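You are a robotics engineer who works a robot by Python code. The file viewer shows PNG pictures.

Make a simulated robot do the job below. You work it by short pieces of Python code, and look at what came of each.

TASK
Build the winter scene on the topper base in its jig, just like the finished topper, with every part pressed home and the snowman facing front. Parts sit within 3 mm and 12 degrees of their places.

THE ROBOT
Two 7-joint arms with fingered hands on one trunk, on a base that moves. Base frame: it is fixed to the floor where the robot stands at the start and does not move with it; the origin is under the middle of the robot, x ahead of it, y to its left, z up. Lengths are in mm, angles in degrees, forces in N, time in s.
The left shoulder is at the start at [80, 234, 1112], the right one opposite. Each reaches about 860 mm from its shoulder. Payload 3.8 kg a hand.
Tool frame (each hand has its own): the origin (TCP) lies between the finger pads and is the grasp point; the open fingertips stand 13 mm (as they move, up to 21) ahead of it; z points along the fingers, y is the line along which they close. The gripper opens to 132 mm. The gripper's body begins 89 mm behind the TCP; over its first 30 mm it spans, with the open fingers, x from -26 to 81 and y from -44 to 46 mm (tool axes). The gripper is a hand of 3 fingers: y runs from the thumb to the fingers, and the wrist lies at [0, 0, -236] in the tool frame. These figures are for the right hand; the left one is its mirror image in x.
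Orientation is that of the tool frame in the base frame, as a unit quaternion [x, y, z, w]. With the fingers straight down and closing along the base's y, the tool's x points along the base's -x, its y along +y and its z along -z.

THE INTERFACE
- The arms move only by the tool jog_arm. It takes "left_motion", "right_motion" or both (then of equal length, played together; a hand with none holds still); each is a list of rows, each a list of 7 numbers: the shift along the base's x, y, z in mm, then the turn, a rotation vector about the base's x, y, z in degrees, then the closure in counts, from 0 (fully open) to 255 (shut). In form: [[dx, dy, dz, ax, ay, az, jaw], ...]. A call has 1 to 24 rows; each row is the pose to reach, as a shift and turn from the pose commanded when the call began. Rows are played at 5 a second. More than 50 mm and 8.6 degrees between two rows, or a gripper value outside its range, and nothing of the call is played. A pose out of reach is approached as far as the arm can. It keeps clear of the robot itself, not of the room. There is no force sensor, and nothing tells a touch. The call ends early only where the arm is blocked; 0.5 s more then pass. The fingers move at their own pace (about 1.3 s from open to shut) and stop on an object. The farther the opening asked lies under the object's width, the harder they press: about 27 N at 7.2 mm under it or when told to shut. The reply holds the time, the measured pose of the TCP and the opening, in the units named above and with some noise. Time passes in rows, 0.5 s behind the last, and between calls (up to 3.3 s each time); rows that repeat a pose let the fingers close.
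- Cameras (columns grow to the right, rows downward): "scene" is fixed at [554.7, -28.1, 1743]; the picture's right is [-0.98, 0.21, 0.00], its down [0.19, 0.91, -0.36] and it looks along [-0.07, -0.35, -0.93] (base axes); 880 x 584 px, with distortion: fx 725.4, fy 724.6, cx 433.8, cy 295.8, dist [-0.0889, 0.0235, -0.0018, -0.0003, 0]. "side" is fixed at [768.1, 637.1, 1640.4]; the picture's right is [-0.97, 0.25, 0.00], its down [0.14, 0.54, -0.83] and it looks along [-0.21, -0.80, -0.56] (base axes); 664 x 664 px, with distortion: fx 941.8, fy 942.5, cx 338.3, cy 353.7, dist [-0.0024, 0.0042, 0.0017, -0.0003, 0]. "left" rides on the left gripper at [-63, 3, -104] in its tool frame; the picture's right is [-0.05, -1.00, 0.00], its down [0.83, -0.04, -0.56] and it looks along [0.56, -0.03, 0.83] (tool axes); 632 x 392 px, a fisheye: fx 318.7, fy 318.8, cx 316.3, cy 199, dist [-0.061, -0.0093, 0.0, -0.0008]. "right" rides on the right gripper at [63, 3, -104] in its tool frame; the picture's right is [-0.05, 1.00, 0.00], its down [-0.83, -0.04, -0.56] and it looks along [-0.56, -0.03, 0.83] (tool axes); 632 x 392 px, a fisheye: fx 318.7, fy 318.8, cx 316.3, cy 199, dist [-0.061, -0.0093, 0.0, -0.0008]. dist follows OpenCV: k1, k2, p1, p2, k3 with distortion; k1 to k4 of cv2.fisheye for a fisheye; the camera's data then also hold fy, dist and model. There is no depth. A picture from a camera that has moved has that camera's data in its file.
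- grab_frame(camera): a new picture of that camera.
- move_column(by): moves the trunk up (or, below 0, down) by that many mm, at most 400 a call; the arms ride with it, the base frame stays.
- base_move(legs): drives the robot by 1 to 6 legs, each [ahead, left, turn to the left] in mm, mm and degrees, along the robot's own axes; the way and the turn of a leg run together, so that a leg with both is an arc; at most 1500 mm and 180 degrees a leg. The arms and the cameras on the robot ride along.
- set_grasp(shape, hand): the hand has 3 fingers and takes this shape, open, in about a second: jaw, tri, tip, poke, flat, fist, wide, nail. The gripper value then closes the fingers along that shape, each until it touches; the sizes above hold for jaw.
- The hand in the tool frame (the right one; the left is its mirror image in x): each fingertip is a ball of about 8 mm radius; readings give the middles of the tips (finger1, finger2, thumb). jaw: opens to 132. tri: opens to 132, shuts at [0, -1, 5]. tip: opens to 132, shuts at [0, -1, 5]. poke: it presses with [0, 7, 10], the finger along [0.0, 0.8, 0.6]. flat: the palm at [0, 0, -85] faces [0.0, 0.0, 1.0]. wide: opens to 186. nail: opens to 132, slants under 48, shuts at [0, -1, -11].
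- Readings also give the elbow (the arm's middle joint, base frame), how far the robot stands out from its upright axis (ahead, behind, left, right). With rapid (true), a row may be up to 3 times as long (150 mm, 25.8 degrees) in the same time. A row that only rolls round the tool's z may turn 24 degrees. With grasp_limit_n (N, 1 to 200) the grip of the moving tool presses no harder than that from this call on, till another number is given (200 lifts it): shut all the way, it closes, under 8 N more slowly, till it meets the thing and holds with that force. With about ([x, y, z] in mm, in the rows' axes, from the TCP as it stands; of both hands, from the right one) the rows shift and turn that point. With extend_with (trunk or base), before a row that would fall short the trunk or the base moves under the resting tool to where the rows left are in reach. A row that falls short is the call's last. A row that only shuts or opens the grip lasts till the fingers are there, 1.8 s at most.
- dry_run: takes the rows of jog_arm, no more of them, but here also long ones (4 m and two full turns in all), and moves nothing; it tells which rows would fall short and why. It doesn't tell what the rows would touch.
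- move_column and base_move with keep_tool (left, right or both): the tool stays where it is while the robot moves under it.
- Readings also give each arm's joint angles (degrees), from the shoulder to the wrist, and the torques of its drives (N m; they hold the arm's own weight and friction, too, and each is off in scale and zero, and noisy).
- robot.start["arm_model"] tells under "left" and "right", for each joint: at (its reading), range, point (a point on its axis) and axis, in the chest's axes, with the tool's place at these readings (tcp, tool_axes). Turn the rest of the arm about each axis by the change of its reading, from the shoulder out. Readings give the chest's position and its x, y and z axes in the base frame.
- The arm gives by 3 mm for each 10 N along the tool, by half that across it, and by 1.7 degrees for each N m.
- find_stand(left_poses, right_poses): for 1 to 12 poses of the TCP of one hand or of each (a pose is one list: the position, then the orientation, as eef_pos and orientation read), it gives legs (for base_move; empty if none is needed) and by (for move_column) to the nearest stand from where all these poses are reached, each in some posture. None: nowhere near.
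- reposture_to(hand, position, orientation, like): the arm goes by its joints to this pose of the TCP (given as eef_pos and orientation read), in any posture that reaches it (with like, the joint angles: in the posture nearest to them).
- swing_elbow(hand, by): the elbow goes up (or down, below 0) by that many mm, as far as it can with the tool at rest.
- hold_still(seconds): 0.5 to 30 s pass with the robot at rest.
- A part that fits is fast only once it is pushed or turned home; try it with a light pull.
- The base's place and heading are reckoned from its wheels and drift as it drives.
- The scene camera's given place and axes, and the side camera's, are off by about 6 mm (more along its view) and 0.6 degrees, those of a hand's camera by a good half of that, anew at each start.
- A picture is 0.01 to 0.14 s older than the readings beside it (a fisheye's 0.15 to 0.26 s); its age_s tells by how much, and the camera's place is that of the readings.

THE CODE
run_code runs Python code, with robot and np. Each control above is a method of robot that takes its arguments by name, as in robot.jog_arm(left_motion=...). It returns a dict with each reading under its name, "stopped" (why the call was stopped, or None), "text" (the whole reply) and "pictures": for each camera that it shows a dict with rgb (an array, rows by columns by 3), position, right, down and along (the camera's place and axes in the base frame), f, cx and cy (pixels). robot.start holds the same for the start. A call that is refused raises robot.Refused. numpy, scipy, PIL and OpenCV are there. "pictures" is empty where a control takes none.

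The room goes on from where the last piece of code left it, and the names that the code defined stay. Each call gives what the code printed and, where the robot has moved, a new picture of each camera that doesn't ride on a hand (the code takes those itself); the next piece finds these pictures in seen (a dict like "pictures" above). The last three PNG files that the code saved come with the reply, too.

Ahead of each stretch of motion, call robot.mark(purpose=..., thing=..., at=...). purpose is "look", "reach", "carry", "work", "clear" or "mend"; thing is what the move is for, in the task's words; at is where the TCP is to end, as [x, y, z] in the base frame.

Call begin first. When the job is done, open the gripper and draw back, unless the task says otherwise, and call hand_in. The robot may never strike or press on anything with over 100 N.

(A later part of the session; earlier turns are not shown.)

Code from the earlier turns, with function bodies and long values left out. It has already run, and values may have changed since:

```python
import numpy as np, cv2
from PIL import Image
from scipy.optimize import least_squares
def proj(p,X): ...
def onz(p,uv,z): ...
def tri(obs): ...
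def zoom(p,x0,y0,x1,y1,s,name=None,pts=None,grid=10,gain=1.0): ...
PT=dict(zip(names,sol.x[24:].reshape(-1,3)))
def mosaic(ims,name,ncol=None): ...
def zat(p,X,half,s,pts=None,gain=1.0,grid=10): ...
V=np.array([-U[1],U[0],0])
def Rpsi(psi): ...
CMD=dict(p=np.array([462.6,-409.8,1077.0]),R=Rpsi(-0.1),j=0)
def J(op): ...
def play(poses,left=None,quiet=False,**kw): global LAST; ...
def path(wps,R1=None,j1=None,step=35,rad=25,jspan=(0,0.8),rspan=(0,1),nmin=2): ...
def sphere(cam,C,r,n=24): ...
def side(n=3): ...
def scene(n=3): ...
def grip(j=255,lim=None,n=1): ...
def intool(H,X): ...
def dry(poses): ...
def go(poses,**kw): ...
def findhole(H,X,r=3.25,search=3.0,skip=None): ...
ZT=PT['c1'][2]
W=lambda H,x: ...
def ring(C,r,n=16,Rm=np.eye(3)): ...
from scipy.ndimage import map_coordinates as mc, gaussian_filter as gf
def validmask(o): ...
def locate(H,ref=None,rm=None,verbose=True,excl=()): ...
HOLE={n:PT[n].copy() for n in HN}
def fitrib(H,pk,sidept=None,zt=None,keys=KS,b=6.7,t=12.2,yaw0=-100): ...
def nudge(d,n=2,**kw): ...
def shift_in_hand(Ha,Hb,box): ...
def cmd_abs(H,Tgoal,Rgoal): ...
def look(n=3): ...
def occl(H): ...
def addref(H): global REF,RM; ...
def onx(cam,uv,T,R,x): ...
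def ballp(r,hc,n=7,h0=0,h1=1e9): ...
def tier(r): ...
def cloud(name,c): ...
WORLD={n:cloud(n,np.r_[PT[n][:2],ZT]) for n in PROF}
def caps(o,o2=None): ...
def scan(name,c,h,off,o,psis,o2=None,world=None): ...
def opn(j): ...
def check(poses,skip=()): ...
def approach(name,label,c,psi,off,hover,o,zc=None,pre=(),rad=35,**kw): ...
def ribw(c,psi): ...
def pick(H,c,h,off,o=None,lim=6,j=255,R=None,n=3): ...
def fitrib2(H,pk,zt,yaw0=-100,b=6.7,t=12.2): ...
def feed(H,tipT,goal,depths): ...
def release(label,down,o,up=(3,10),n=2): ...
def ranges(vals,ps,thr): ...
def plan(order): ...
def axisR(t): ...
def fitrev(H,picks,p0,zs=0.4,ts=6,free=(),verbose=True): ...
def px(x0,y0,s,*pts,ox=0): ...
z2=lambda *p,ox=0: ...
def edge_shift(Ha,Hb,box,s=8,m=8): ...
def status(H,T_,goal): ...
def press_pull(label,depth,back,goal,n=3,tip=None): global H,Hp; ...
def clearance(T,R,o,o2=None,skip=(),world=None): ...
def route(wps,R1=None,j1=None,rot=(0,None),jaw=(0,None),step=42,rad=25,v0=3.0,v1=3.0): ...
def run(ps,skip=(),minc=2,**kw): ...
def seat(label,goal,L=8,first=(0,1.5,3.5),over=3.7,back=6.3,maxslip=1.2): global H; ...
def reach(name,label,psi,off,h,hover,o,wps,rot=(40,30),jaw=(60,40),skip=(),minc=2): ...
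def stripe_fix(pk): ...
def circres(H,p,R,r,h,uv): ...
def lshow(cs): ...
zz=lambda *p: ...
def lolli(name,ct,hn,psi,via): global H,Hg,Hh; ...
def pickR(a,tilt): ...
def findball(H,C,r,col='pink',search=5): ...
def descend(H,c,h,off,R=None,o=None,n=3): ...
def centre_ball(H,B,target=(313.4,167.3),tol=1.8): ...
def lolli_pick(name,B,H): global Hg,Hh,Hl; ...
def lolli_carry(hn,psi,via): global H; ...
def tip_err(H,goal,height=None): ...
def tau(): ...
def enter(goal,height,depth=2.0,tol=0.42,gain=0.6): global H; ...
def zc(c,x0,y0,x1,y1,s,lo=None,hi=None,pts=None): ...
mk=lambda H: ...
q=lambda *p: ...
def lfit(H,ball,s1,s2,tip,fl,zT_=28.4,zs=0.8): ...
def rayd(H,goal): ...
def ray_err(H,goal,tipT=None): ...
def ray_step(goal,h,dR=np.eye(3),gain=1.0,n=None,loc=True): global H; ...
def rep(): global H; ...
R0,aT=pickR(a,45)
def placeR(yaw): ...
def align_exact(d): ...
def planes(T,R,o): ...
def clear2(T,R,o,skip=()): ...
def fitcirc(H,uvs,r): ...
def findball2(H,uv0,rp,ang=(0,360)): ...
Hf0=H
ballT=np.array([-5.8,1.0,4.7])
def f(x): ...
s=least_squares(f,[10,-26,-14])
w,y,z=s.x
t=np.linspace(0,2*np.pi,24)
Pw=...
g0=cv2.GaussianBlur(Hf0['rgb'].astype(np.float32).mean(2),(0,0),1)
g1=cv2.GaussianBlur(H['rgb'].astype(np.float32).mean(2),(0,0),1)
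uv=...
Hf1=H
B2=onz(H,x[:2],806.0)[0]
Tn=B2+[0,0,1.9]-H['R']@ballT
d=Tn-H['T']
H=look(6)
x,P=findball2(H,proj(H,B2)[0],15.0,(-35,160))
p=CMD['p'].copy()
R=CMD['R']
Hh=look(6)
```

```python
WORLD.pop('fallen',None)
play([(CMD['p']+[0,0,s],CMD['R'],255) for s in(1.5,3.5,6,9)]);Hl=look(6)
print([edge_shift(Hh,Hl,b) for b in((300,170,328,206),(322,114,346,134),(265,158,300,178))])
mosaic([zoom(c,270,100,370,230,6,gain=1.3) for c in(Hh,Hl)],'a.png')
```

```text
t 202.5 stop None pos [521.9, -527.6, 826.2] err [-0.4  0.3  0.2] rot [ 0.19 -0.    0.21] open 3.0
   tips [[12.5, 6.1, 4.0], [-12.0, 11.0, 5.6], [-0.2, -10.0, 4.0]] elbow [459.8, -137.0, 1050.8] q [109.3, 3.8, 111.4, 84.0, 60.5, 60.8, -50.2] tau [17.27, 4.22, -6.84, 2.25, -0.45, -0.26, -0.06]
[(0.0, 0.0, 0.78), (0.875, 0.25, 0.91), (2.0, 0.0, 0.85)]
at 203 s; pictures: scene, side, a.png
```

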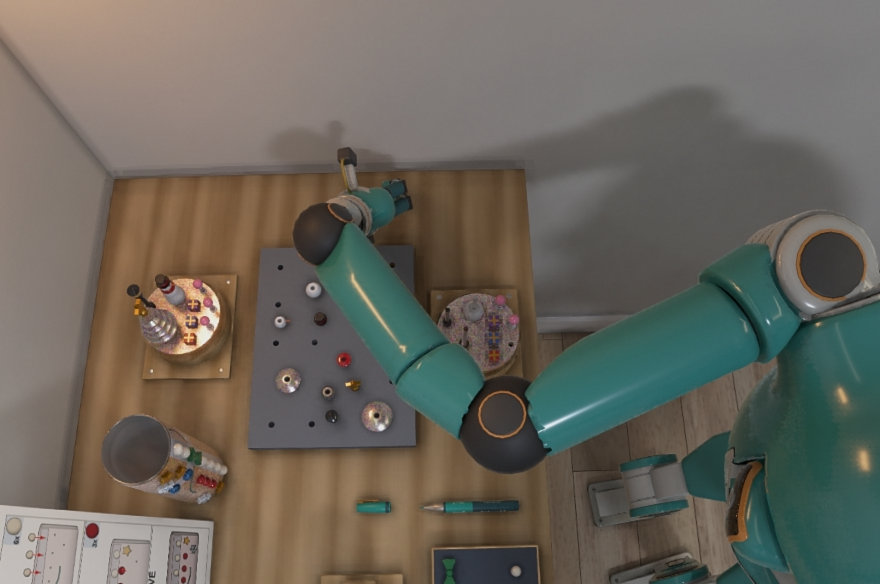

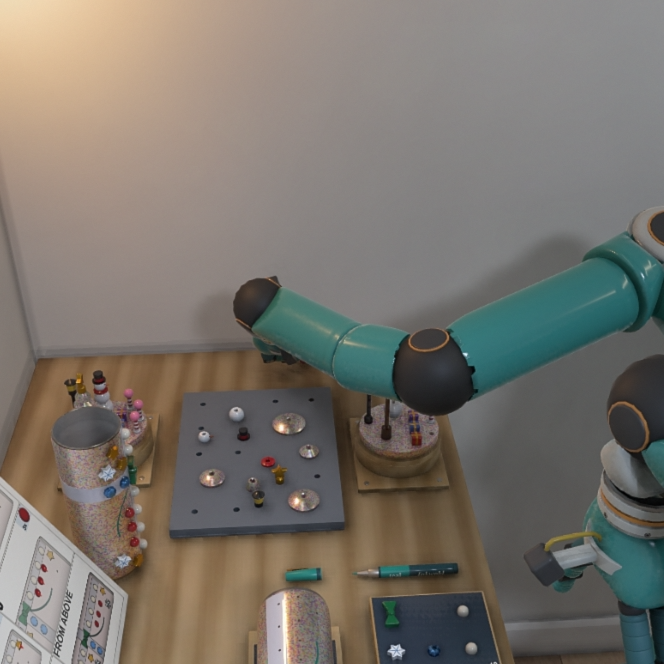

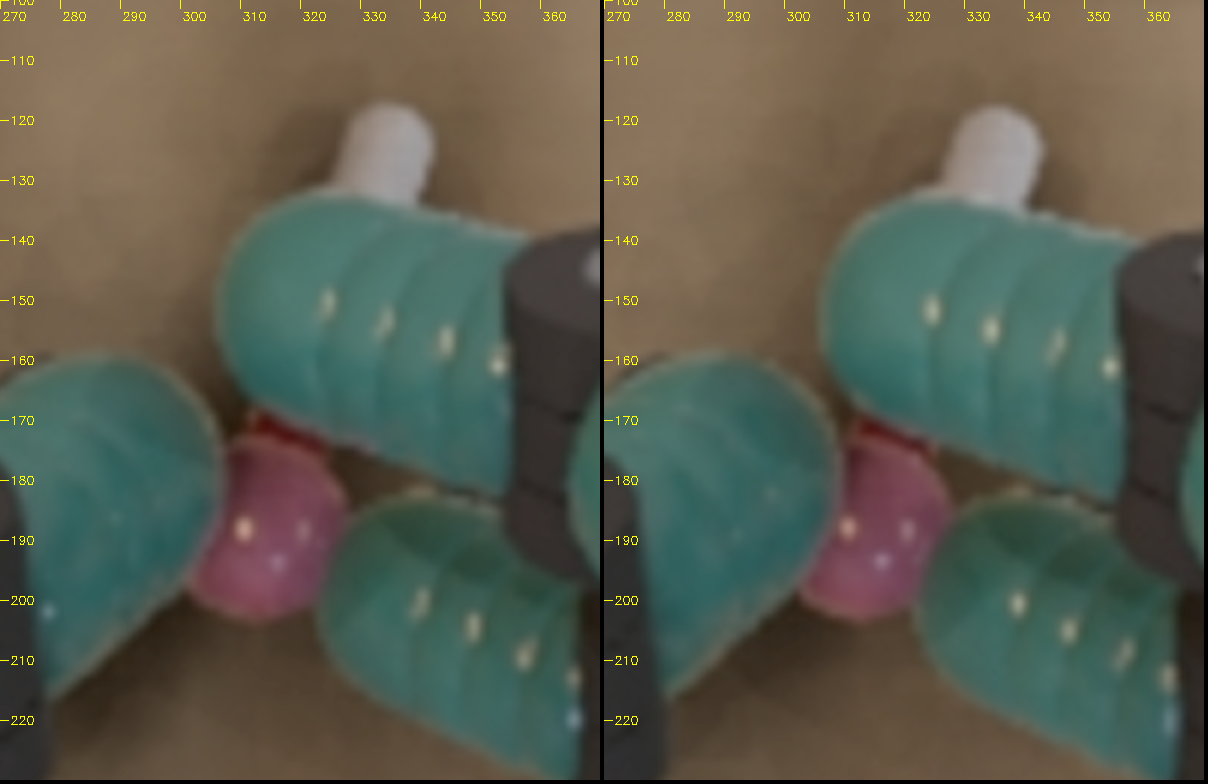

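```python
ZTAB=802.6
bw=onz(Hh,np.array([312.5,188.]),809.1)[0];tw=onz(Hh,np.array([335.9,121.5]),807.0)[0];print(np.linalg.norm(tw-bw))
ballT2=intool(Hh,bw)[0];aT2=Hh['R'].T@(tw-bw);aT2/=np.linalg.norm(aT2);pegT=ballT2+aT2*35.1;print(ballT2,aT2,aT,pegT,proj(Hl,W(Hl,pegT)))
R1=placeR(120);R1=align_exact(R1@aT2)@R1
hole=np.array([530.5,-423.4,ZT]);T1=hole+[0,0,14]-R1@pegT
robot.mark(purpose="mend",thing="fallen lollipop",at=(T1-[0,0,21]).round(1).tolist())
ps=route([CMD['p']+[0,8,62],T1+[0,0,35],T1],R1,rot=(35,22),v0=4,step=25)
print(len(ps),min(clear2(p,R,8) for p,R,j in ps),min(planes(p,R,8)[0] for p,R,j in ps),min((p+R@pegT)[2] for p,R,j in ps[3:]),[round((p+R@pegT)[:2]@V[:2]+478) for p,R,j in ps])
go(ps)
H=look(8);print([edge_shift(Hl,H,b) for b in((300,170,328,206),(322,114,346,134),(265,158,300,178))])
zoom(H,240,50,420,230,5,'a.png',gain=1.3,pts=proj(H,np.vstack([ring(hole,4,8),W(H,pegT)[None]])))
```

```text
33.33633800286649
[-6.21355385 -0.52297641  7.72417903] [0.61785428 0.34304293 0.70751511] [0.63003676 0.32101976 0.70710678] [15.47313148 11.51783051 32.55795941] [[337.01494518 118.35293174]]
18 (50.8, 'T1') 35.1 828.6037946824807 [26, 27, 30, 35, 42, 52, 63, 74, 85, 96, 108, 119, 131, 143, 155, 161, 162, 162]
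t 206.5 stop None pos [521.0, -424.6, 864.3] err [ 0.1  1.  -0.9] rot [0.07 0.07 0.04] open 2.9
   tips [[12.5, 6.1, 4.0], [-12.0, 11.0, 5.6], [-0.2, -10.0, 4.0]] elbow [446.5, -218.5, 1235.4] q [137.0, 28.1, 139.1, 131.3, 132.4, 77.5, -78.6] tau [12.85, 0.45, -4.19, 0.63, 0.42, 0.49, -0.09]
[(0.0, 0.0, 0.54), (0.0, 0.5, 0.42), (0.5, 0.0, 0.81)]
at 207 s; pictures: scene, side, a.png
```

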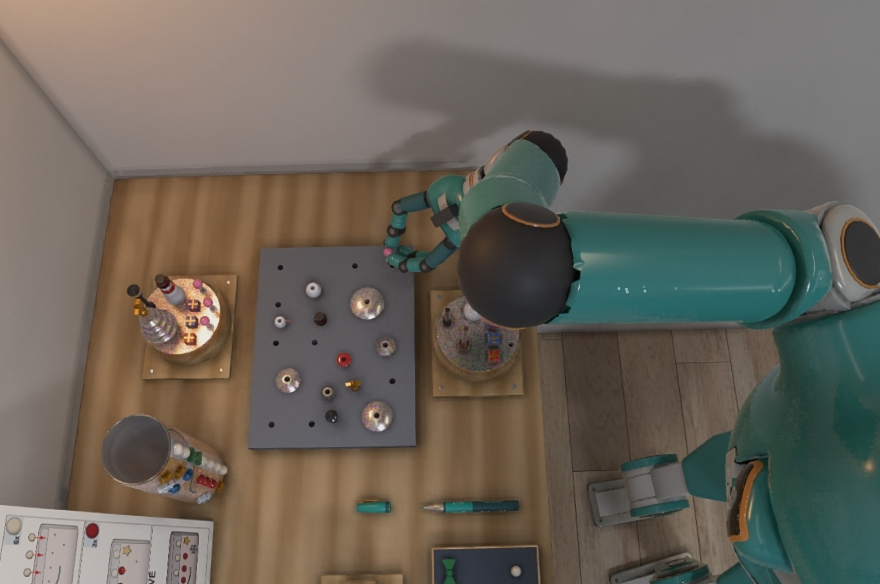

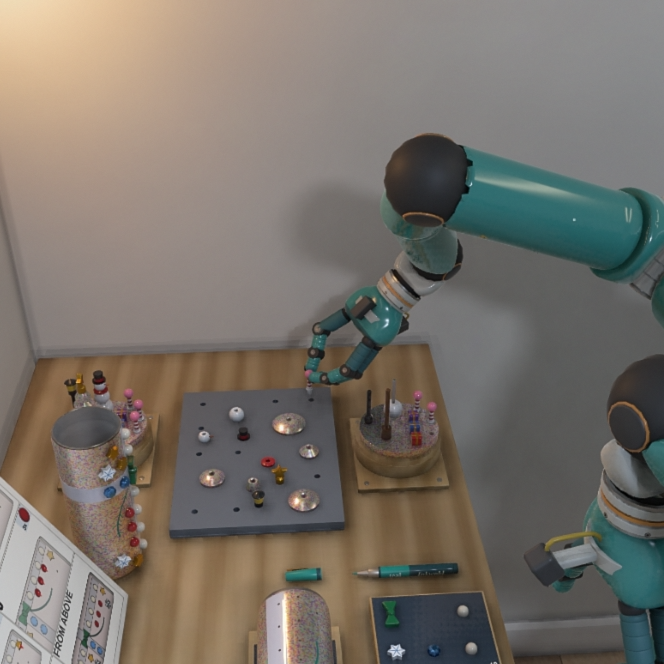

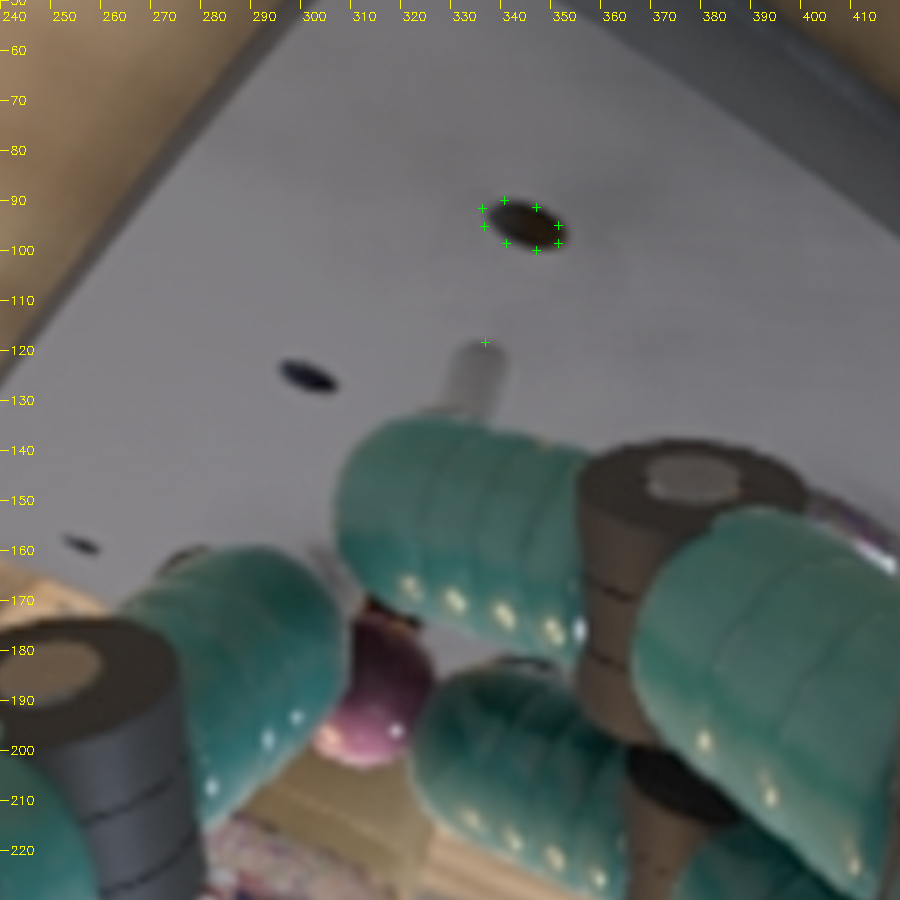

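```python
S=side();D=scene()
def axpts(H): return np.array([W(H,pegT),W(H,ballT2),W(H,ballT2+aT2*24.6),hole])
print(proj(S,axpts(H)).round(2),proj(D,axpts(H)).round(2))
mosaic([zc(S,296,366,324,406,18),zc(D,376,242,404,274,18)],'a.png')
Image.fromarray(zc(H,320,82,365,137,14)).save('b.png')
```

```text
[[310.41 392.82]
 [310.   373.07]
 [310.29 386.97]
 [310.93 399.66]] [[390.92 261.92]
 [389.29 251.36]
 [390.44 258.84]
 [391.92 265.14]]
at 207 s; pictures: a.png, b.png
```

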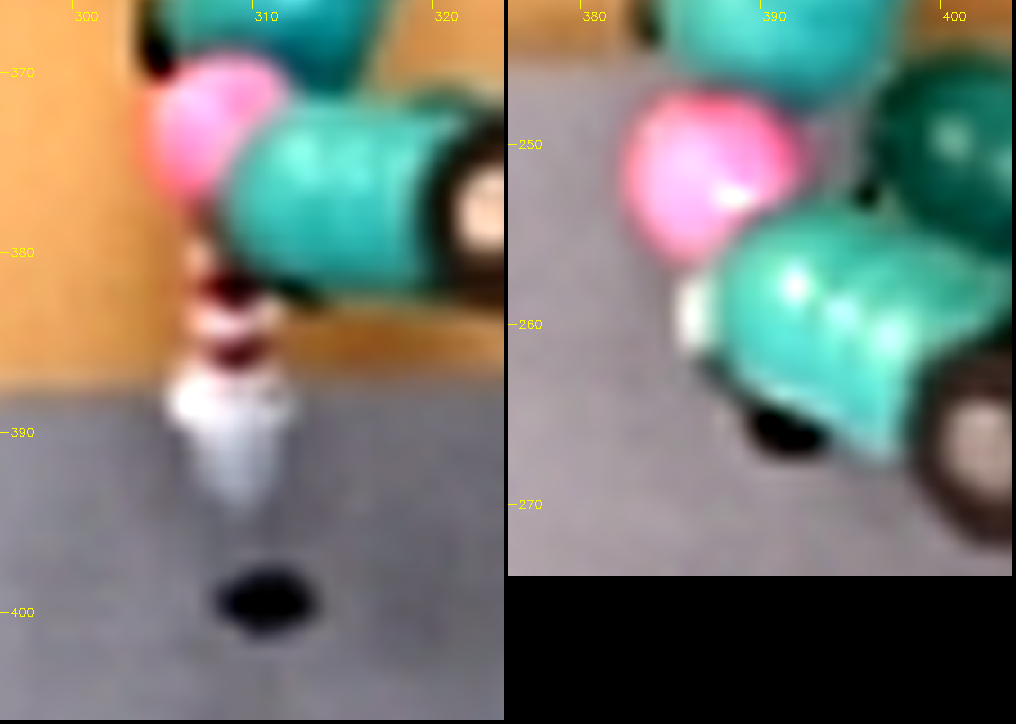

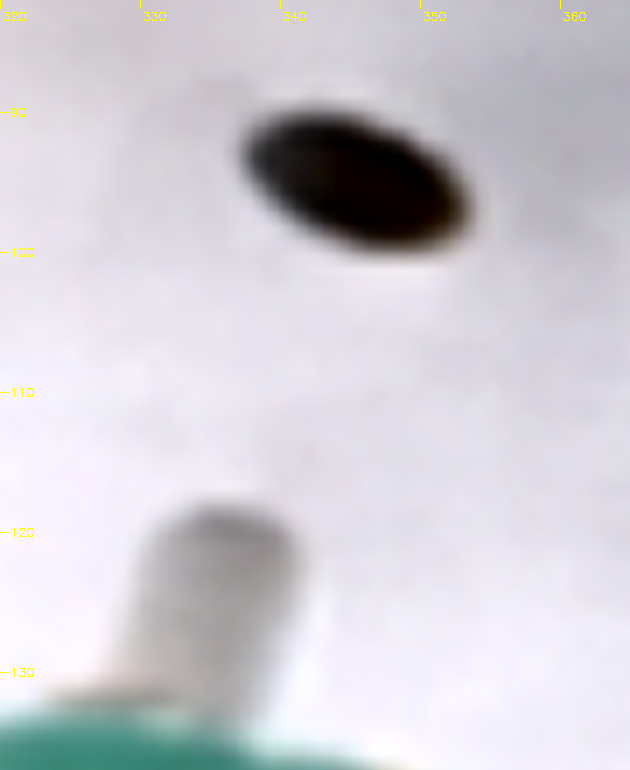

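```python
hw,r1=tri([(S,np.array([310.8,399.5])),(H,np.array([345.5,94.8]))]);tp_,r2=tri([(S,np.array([309.2,393.3])),(H,np.array([336.2,120.5]))]);bl_,r3=tri([(S,np.array([308.2,373.2])),(H,np.array([312.5,188]))])
print(hw,r1,tp_,r2,bl_,r3,tp_-hw,bl_-tp_,np.linalg.norm(bl_-tp_))
d=hw-tp_
play(path([CMD['p']+[d[0],d[1],d[2]*0.5],CMD['p']+d+[0,0,2.5]],step=4,rad=3,nmin=4))
H=look(8);S=side(6)
mosaic([zc(S,296,376,324,406,18),zc(H,315,100,360,140,14)],'a.png')
```

```text
[ 530.43223084 -423.1562702   814.60267062] [array([0.2, 0.3]), array([-0.9,  0.5])] [ 533.22447926 -422.27770866  827.61878767] [array([-0.1, -0.1]), array([ 0.3, -0.1])] [ 533.68211739 -422.64291142  862.46465191] [array([0.2, 0.3]), array([-1. ,  0.6])] [ 2.79224842  0.87856155 13.01611705] [ 0.45763813 -0.36520276 34.84586425] 34.850782784972836
t 207.6 stop None pos [518.3, -426.4, 854.2] err [ 0.2  0.1 -0.4] rot [0.07 0.07 0.04] open 2.9
   tips [[12.5, 6.1, 4.0], [-12.0, 11.0, 5.6], [-0.2, -10.0, 4.0]] elbow [449.2, -225.3, 1229.9] q [135.3, 28.7, 140.1, 131.0, 133.5, 78.4, -79.7] tau [12.31, 0.06, -3.69, 0.97, 0.53, 0.56, -0.07]
at 208 s; pictures: scene, side, a.png
```

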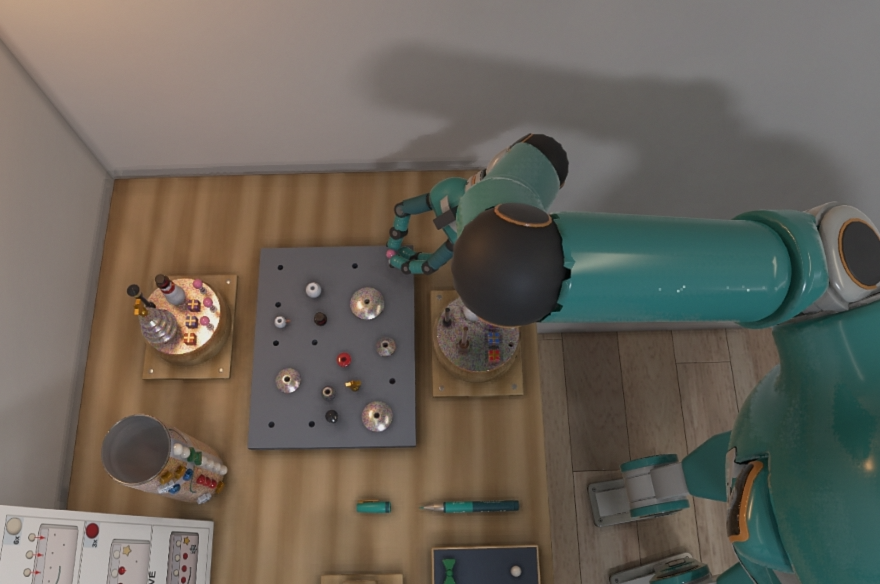

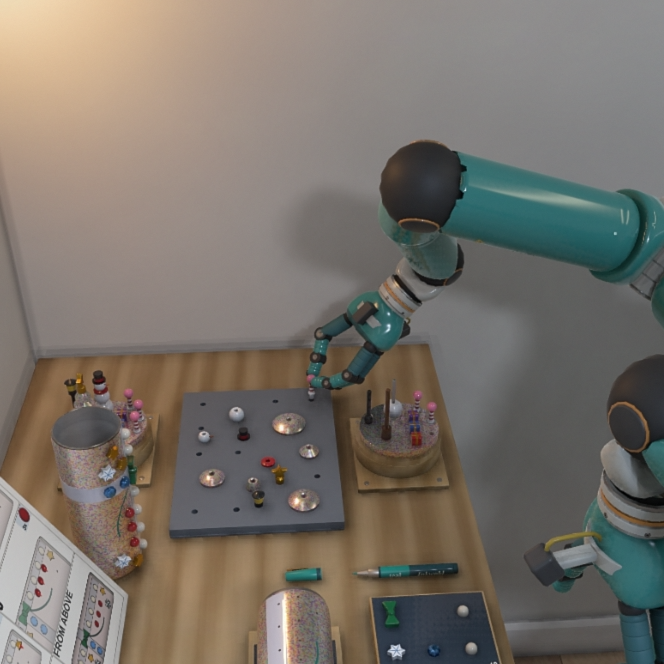

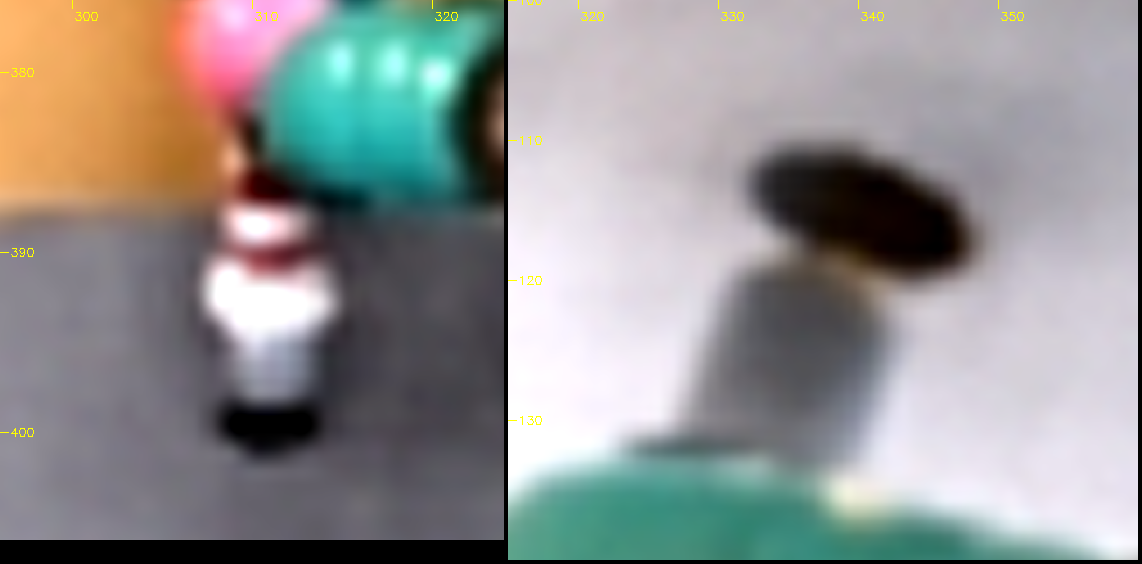

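```python
hw,r1=tri([(S,np.array([310.85,399.5])),(H,np.array([340.2,115.3]))]);tp_,r2=tri([(S,np.array([311.0,397.6])),(H,np.array([336.3,121.0]))]);d=hw-tp_;print(d,r1,r2)
p=CMD['p'].copy();R=CMD['R'];Hhov=H
play([(p+[d[0]*.9,d[1]*.9,-1],R,255),(p+[d[0],d[1],-3],R,255),(p+[d[0],d[1],-5],R,255)])
H=look(6);S=side(6);print(edge_shift(Hhov,H,(300,170,328,206)))
mosaic([zc(S,296,376,324,406,18),zc(H,315,100,360,140,14)],'a.png')
```

```text
[ 0.1472089   0.58738676 -3.41341387] [array([0.2, 0.2]), array([-0.9,  0.4])] [array([0., 0.]), array([-0.1,  0. ])]
t 208.5 stop None pos [517.0, -426.3, 849.7] err [-1.3 -0.4  0.1] rot [0.05 0.17 0.03] open 2.9
   tips [[12.5, 6.1, 4.0], [-12.0, 11.0, 5.6], [-0.2, -10.0, 4.0]] elbow [451.1, -224.4, 1224.5] q [134.6, 28.6, 140.7, 130.9, 134.3, 78.5, -80.0] tau [13.09, 1.07, -3.93, 0.49, 0.54, 0.52, -0.14]
(0.0, 0.0, 0.87)
at 209 s; pictures: scene, side, a.png
```

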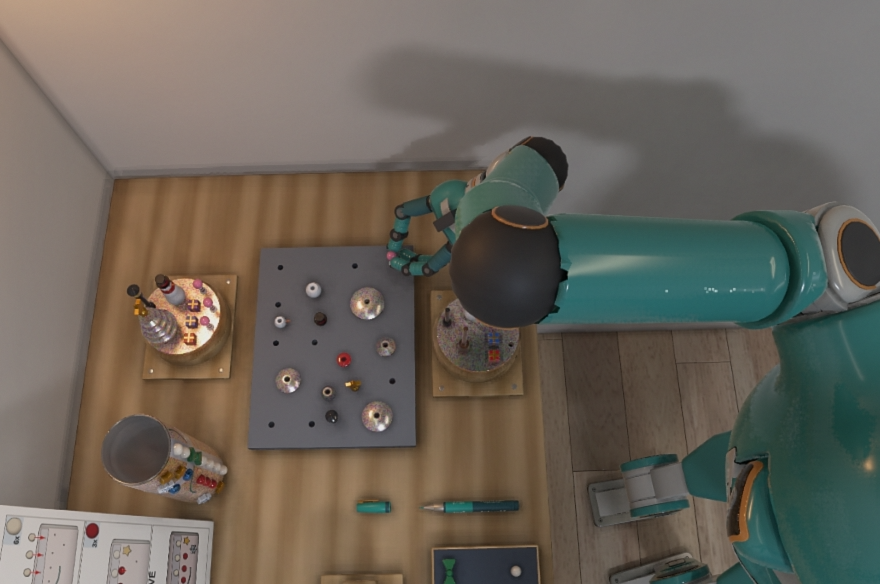

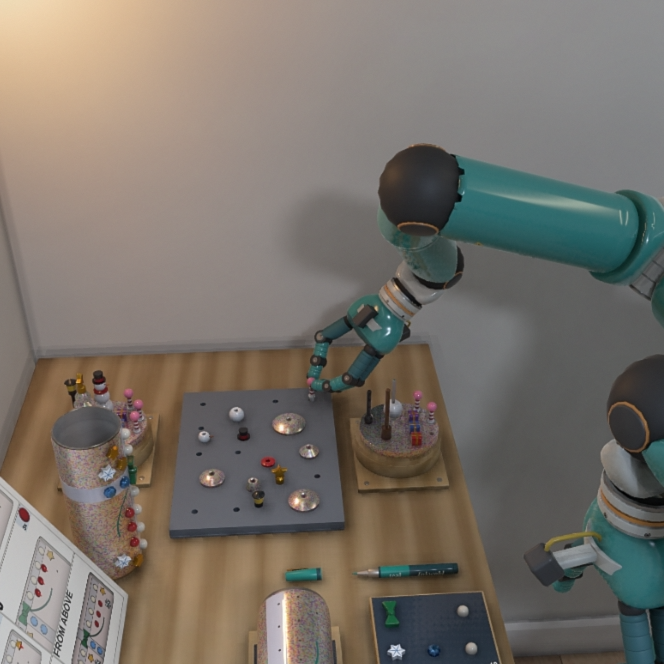

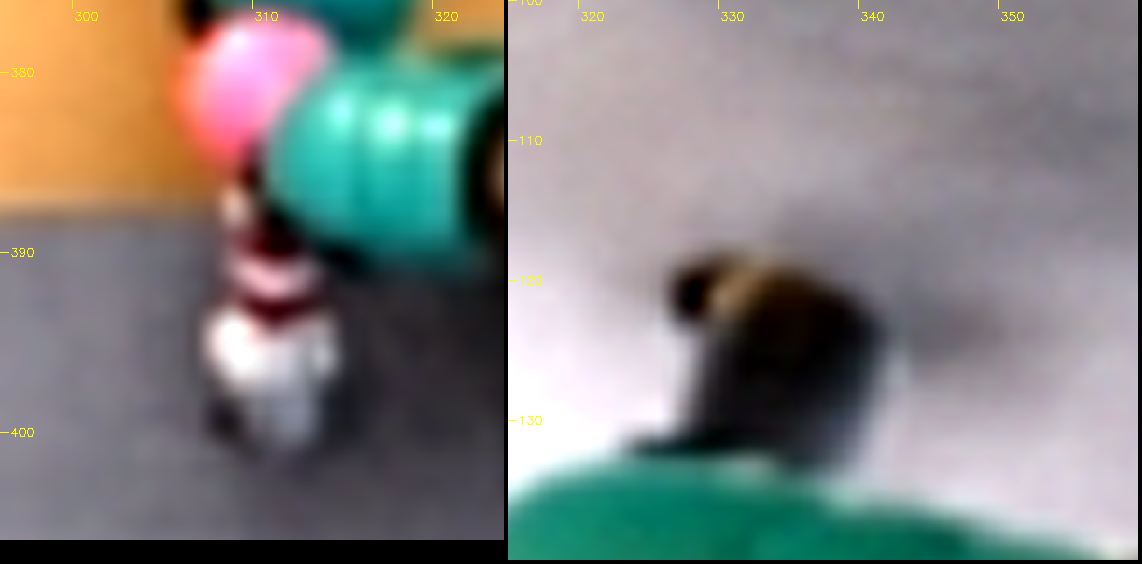

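```python
p=CMD['p'].copy();R=CMD['R']
play([(p+[0.6,-0.6,-2],R,255),(p+[0.7,-0.7,-5],R,255),(p+[0.7,-0.7,-7.3],R,255)],quiet=True)
H=look(4);sl=edge_shift(Hhov,H,(300,170,328,206));print(sl,(H['T']-CMD['p']).round(1))
S=side(4);mosaic([zc(S,296,376,324,406,18),zc(H,295,100,360,210,6)],'a.png')
if max(abs(sl[0]),abs(sl[1]))<1.5 and (H['T']-CMD['p'])[2]<2:
    play([(CMD['p'],R,J(20))],quiet=True)
    Bw=np.r_[hw[:2],ZT+25.3];WORLD['lB']=cloud('lA',np.r_[hw[:2],ZT]);PT['lB']=Bw
    Rn=Rpsi(40);Tn=Bw+[0,0,5.9+14]-Rn@[5.7,1.0,0]
    ps=route([CMD['p']-R[:,2]*26+[0,0,6],Tn+[0,0,8],Tn],Rn,J(20),rot=(12,5),v0=4,rad=15)
    print([clear2(p_,R_,20)[0] for p_,R_,j in ps],min(planes(p_,R_,20)[0] for p_,R_,j in ps),dry(ps))
```

```text
(0.0, 0.0, 0.86) [ 0.1 -0.1  2.2]
at 210 s; pictures: scene, side, a.png
```

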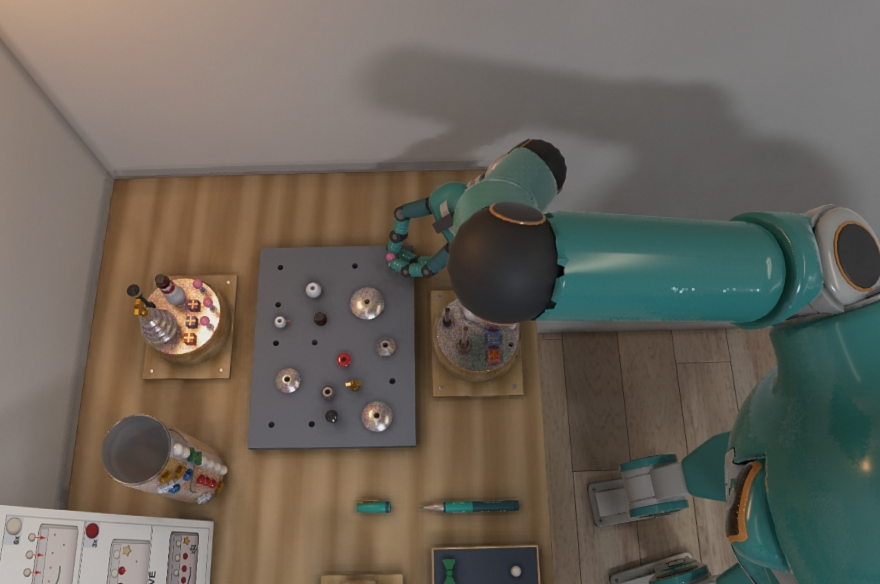

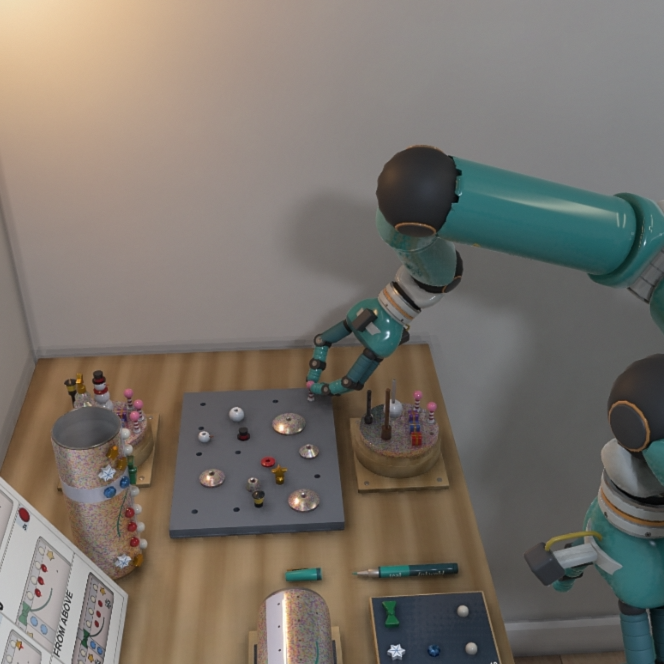

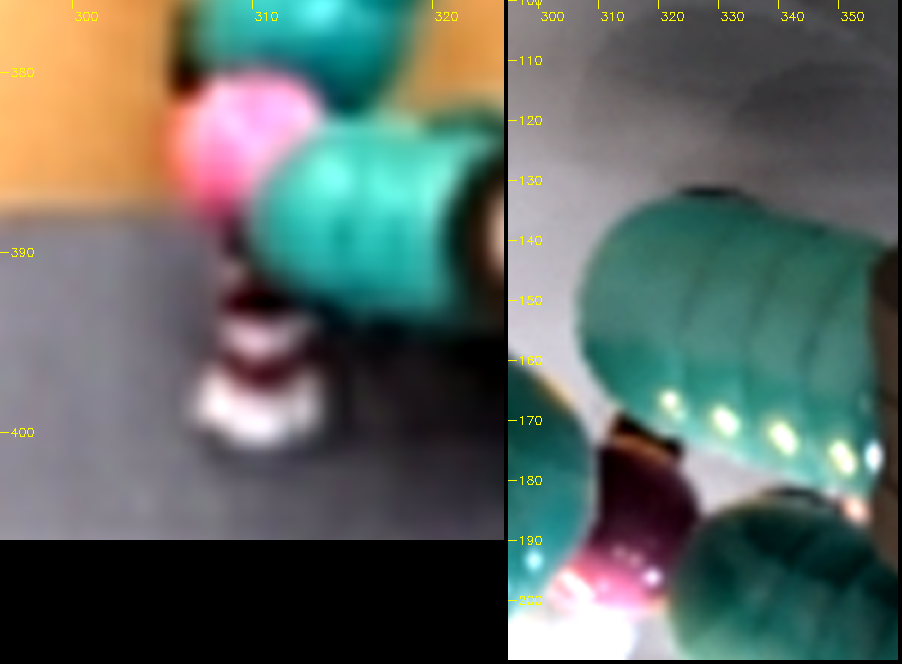

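```python
R=CMD['R']
play([(CMD['p']+[0,0,2.5],R,J(15))],quiet=True)
Bw=np.r_[hw[:2],ZT+25.3];WORLD['lB']=cloud('lA',np.r_[hw[:2],ZT]);PT['lB']=Bw
Rn=Rpsi(40);Tn=Bw+[0,0,5.9+14]-Rn@[5.7,1.0,0]
ps=route([CMD['p']-R[:,2]*26+[0,0,6],Tn+[0,0,8],Tn],Rn,J(20),rot=(12,5),v0=4,rad=15)
cl=[clear2(p_,R_,opn(j))[0] for p_,R_,j in ps];print(cl,min(planes(p_,R_,20)[0] for p_,R_,j in ps),dry(ps))
if min(cl)>1:
    go(ps);H=look(6)
    uv,k=findball(H,Bw,6.47);B=onz(H,uv,ZT+25.3)[0];print(uv,k,B)
    Image.fromarray(zat(H,B,45,8,pts=sphere(H,B,6.47,12),gain=1.3)).save('a.png')
```

```text
[5.3, 13.3, 18.8, 16.9, 14.1, 12.8, 12.2, 7.8] 80.9 every row is in reach
t 212.3 stop None pos [534.5, -420.2, 861.0] err [-1.  -0.3  1.2] rot [-0.11 -0.04 -0.12] open 19.7
   tips [[12.0, 17.3, 5.0], [-12.2, 18.0, 5.4], [0.3, -19.6, 4.0]] elbow [452.3, -151.0, 1202.1] q [134.0, 14.1, 127.1, 100.4, 75.5, 68.2, -28.9] tau [15.69, 2.4, -5.57, -0.05, 0.09, -0.13, -0.05]
[311.74142061 148.79556984] 0.9551397596945512 [ 530.05766366 -424.88919543  839.90379468]
at 212 s; pictures: scene, side, a.png
```

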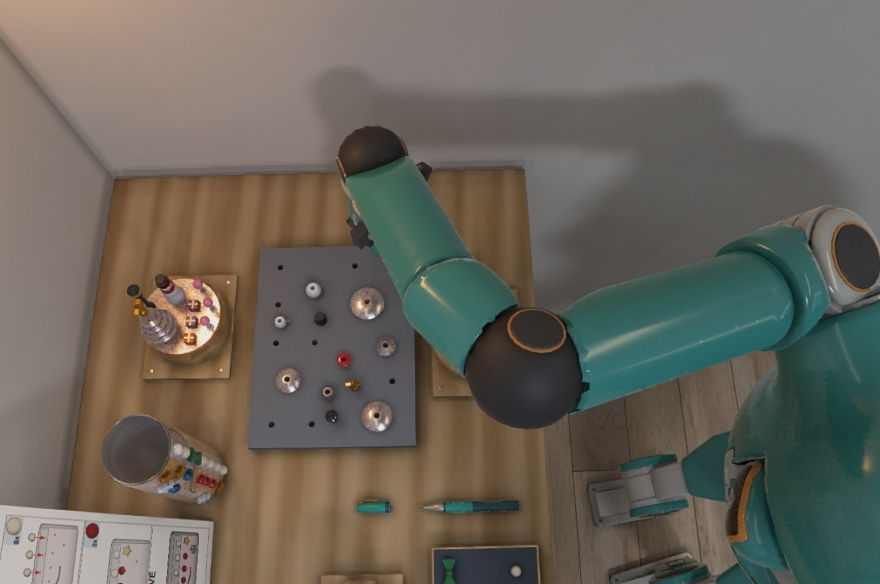

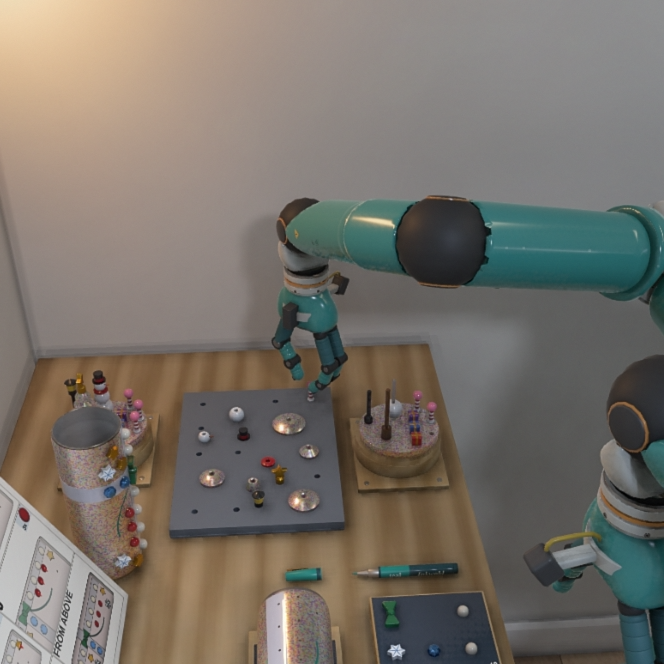

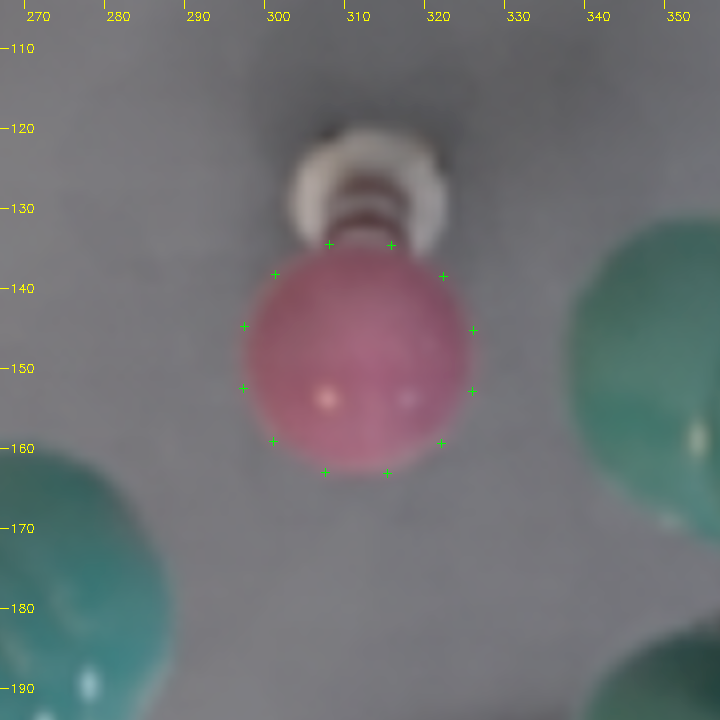

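```python
print(proj(H,np.r_[B[:2],ZT+0.7]),onz(H,np.array([312.8,129.7]),ZT+0.7),(H['T']-CMD['p']).round(1))
robot.mark(purpose="reach",thing="lollipop",at=(CMD['p']-[0,0,14]).round(1).tolist())
Hg=centre_ball(descend(H,B,31.0,[5.7,1.0]),B)
print(proj(Hg,np.r_[B[:2],ZT+0.7]),findball2(Hg,proj(Hg,B)[0],15.5,(-20,200))[0])
zoom(Hg,280,115,350,195,9,'a.png',gain=1.3)
```

```text
[[312.66032716 128.78460541]] [[ 530.41721722 -424.53197514  815.30379468]] [-1.1 -0.8  0.6]
ball px [315.1 164.8] size 0.973 off [-1.32 -0.14  0.  ] h 31.3
ball px [315.6 168.7] size 0.997 off [-0.04  1.08  0.  ] h 31.4
ball px [313.9 170.6] size 0.993 off [1.1  1.05 0.  ] h 31.4
[[312.53791415 138.74470589]] [313.52789574 163.53839874  15.29486437]
at 214 s; pictures: scene, side, a.png
```

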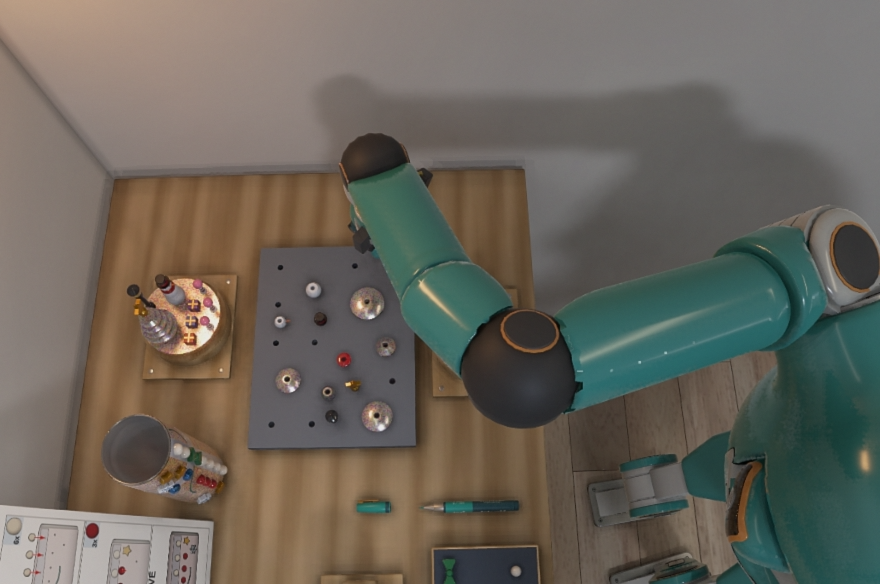

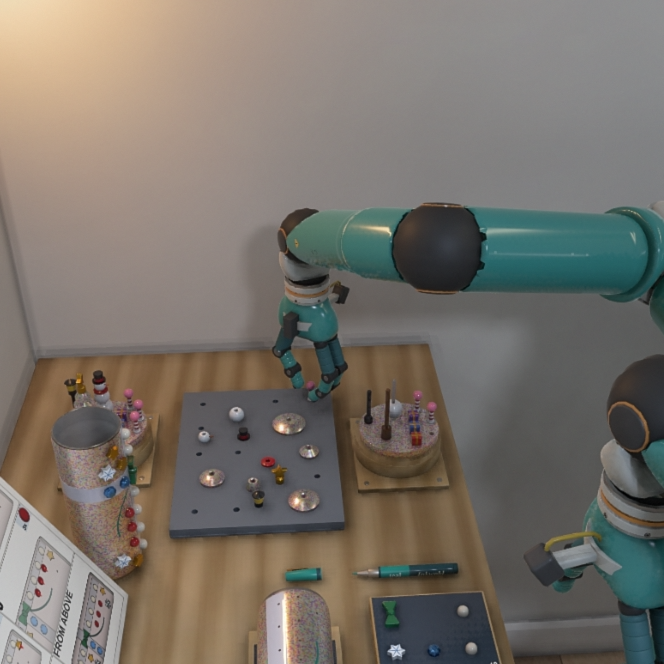

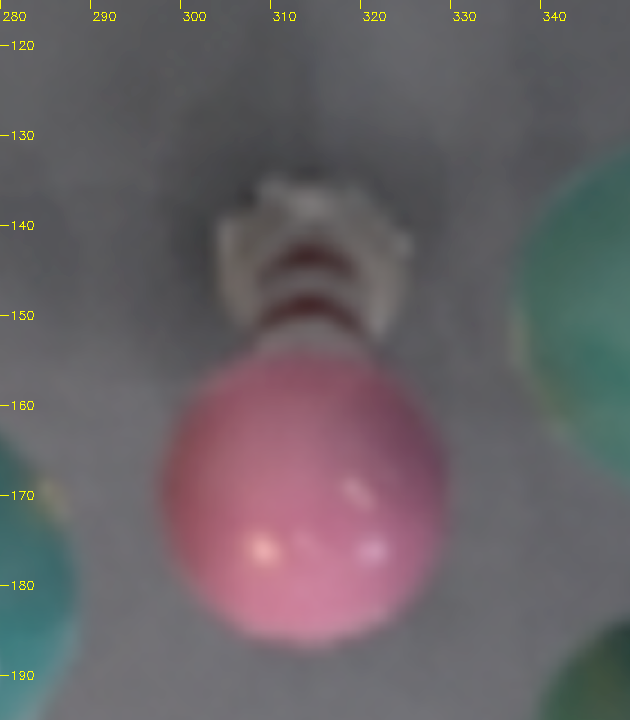

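```python
nudge([0.45,0.45,0],1,quiet=True);Hg=look()
uv,k=findball(Hg,W(Hg,np.array([5,1,6.])),6.47);print(uv,k,(Hg['T']-CMD['p']).round(1))
if abs(uv[0]-313.4)<2.2 and -3<uv[1]-167.3<1.8:
    hn='hl3';grip(255,6);Hh=look();WORLD.pop('lB')
    robot.mark(purpose="carry",thing="lollipop",at=(HOLE[hn]+[0,0,31]).round(1).tolist())
    play([(CMD['p']+[0,0,s],CMD['R'],255) for s in(1.5,4,8,13)]);Hl=look()
    uv,k=findball(Hl,W(Hl,np.array([5.7,1.5,5.5])),6.47);print('held',uv.round(1))
    mosaic([zoom(c_,290,115,345,190,6,gain=1.3) for c_ in(Hg,Hh,Hl)],'a.png')
```

```text
[312.04284877 168.38564967] 0.9937221132852367 [-0.9  0.1  0.2]
t 215.9 stop None pos [535.7, -419.0, 845.2] err [-0.7  0.4 -0.4] rot [-0.03 -0.25 -0.12] open 5.5
   tips [[11.5, 13.9, 5.2], [-11.4, 6.7, 5.9], [-0.6, -13.0, 4.1]] elbow [455.5, -153.3, 1191.8] q [132.7, 14.1, 128.3, 100.3, 77.2, 67.1, -29.5] tau [16.17, 2.35, -5.64, -0.06, 0.05, -0.13, -0.08]
t 217.1 stop None pos [535.8, -419.4, 857.1] err [-0.6 -0.  -1.5] rot [-0.03 -0.25 -0.12] open 3.5
   tips [[11.9, 12.8, 6.1], [-11.5, 4.3, 3.5], [-0.4, -10.4, 3.6]] elbow [452.3, -150.4, 1198.9] q [133.8, 14.0, 127.1, 100.2, 76.0, 68.2, -28.9] tau [15.75, 1.52, -5.71, -0.28, 0.02, -0.01, -0.08]
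held [315.9 165.4]
at 217 s; pictures: scene, side, a.png
```

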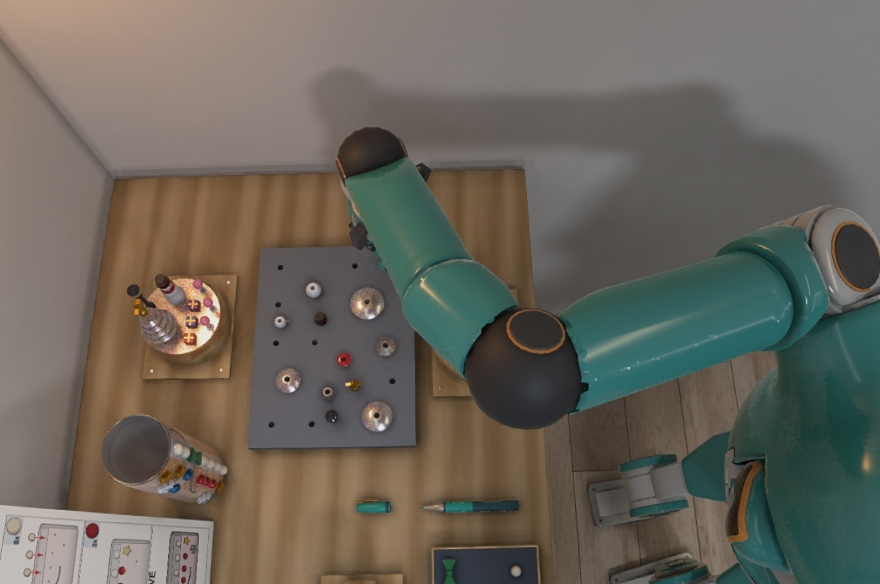

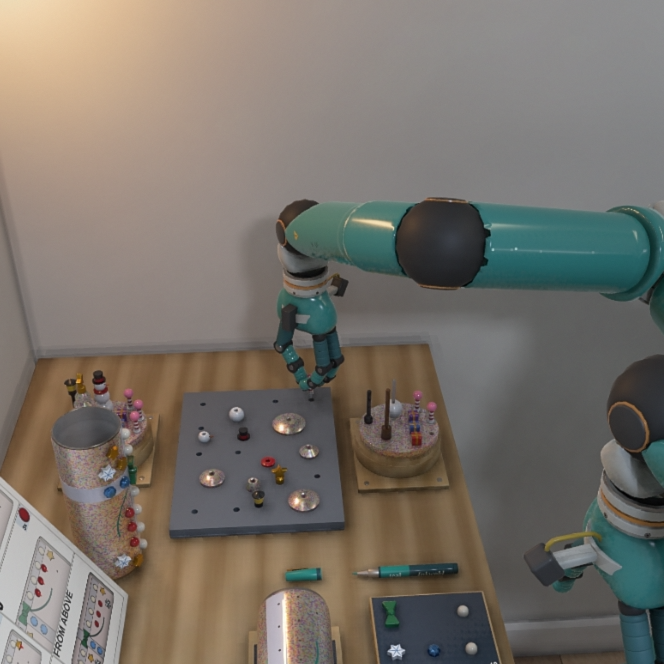

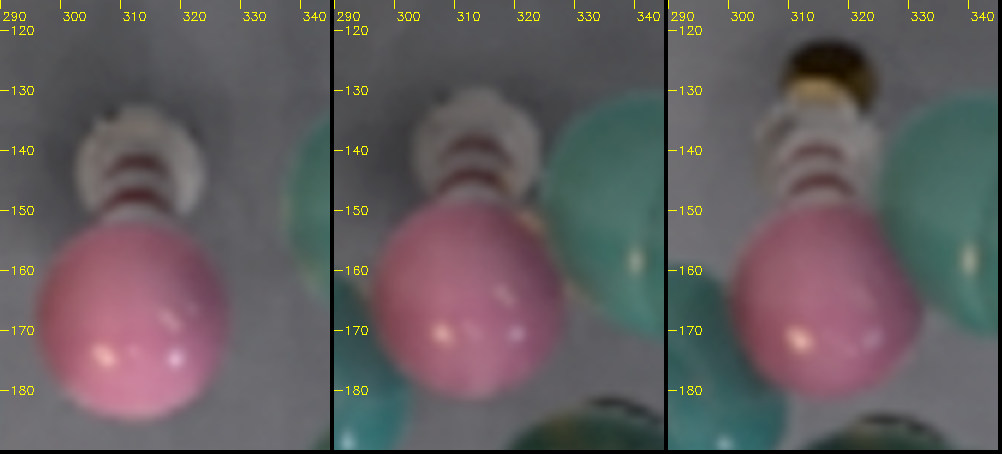

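```python
lolli_carry('hl3',40,[np.array([445,-392,938.]),np.array([398,-305,938.])])
H=locate(look(10))
mosaic([zc(H,296,112,336,186,12),zc(Hl,296,112,336,186,12)],'a.png');print(findhole(H,HOLE['hl3']),HOLE['hl3'])
```

```text
clear (19.0, 'lC') rows 12
t 220.0 stop None pos [406.4, -266.7, 900.5] err [ 0.   0.  -0.6] rot [-0.04  0.11 -0.01] open 3.5
   tips [[11.9, 12.8, 6.1], [-11.5, 4.3, 3.5], [-0.4, -10.4, 3.6]] elbow [351.9, 16.7, 1216.1] q [150.2, -16.9, 128.8, 139.6, 81.4, 73.5, -35.6] tau [12.4, 3.52, -4.81, 0.27, 0.04, -0.03, -0.17]
locate [ 0.29 -1.07 -1.21 -0.02  0.05  0.96] px 12271 ncc 0.81
(0.0, 0.125, 0.52)
locate [ 0.28 -1.04 -1.17 -0.05  0.06  0.96] px 12252 ncc 0.81
(array([ 401.76716086, -270.20013399,  848.06102784]), array([316.21040077, 126.46360664]), np.float32(0.17342143)) [ 401.86716086 -270.50013399  848.06102784]
at 220 s; pictures: scene, side, a.png
```

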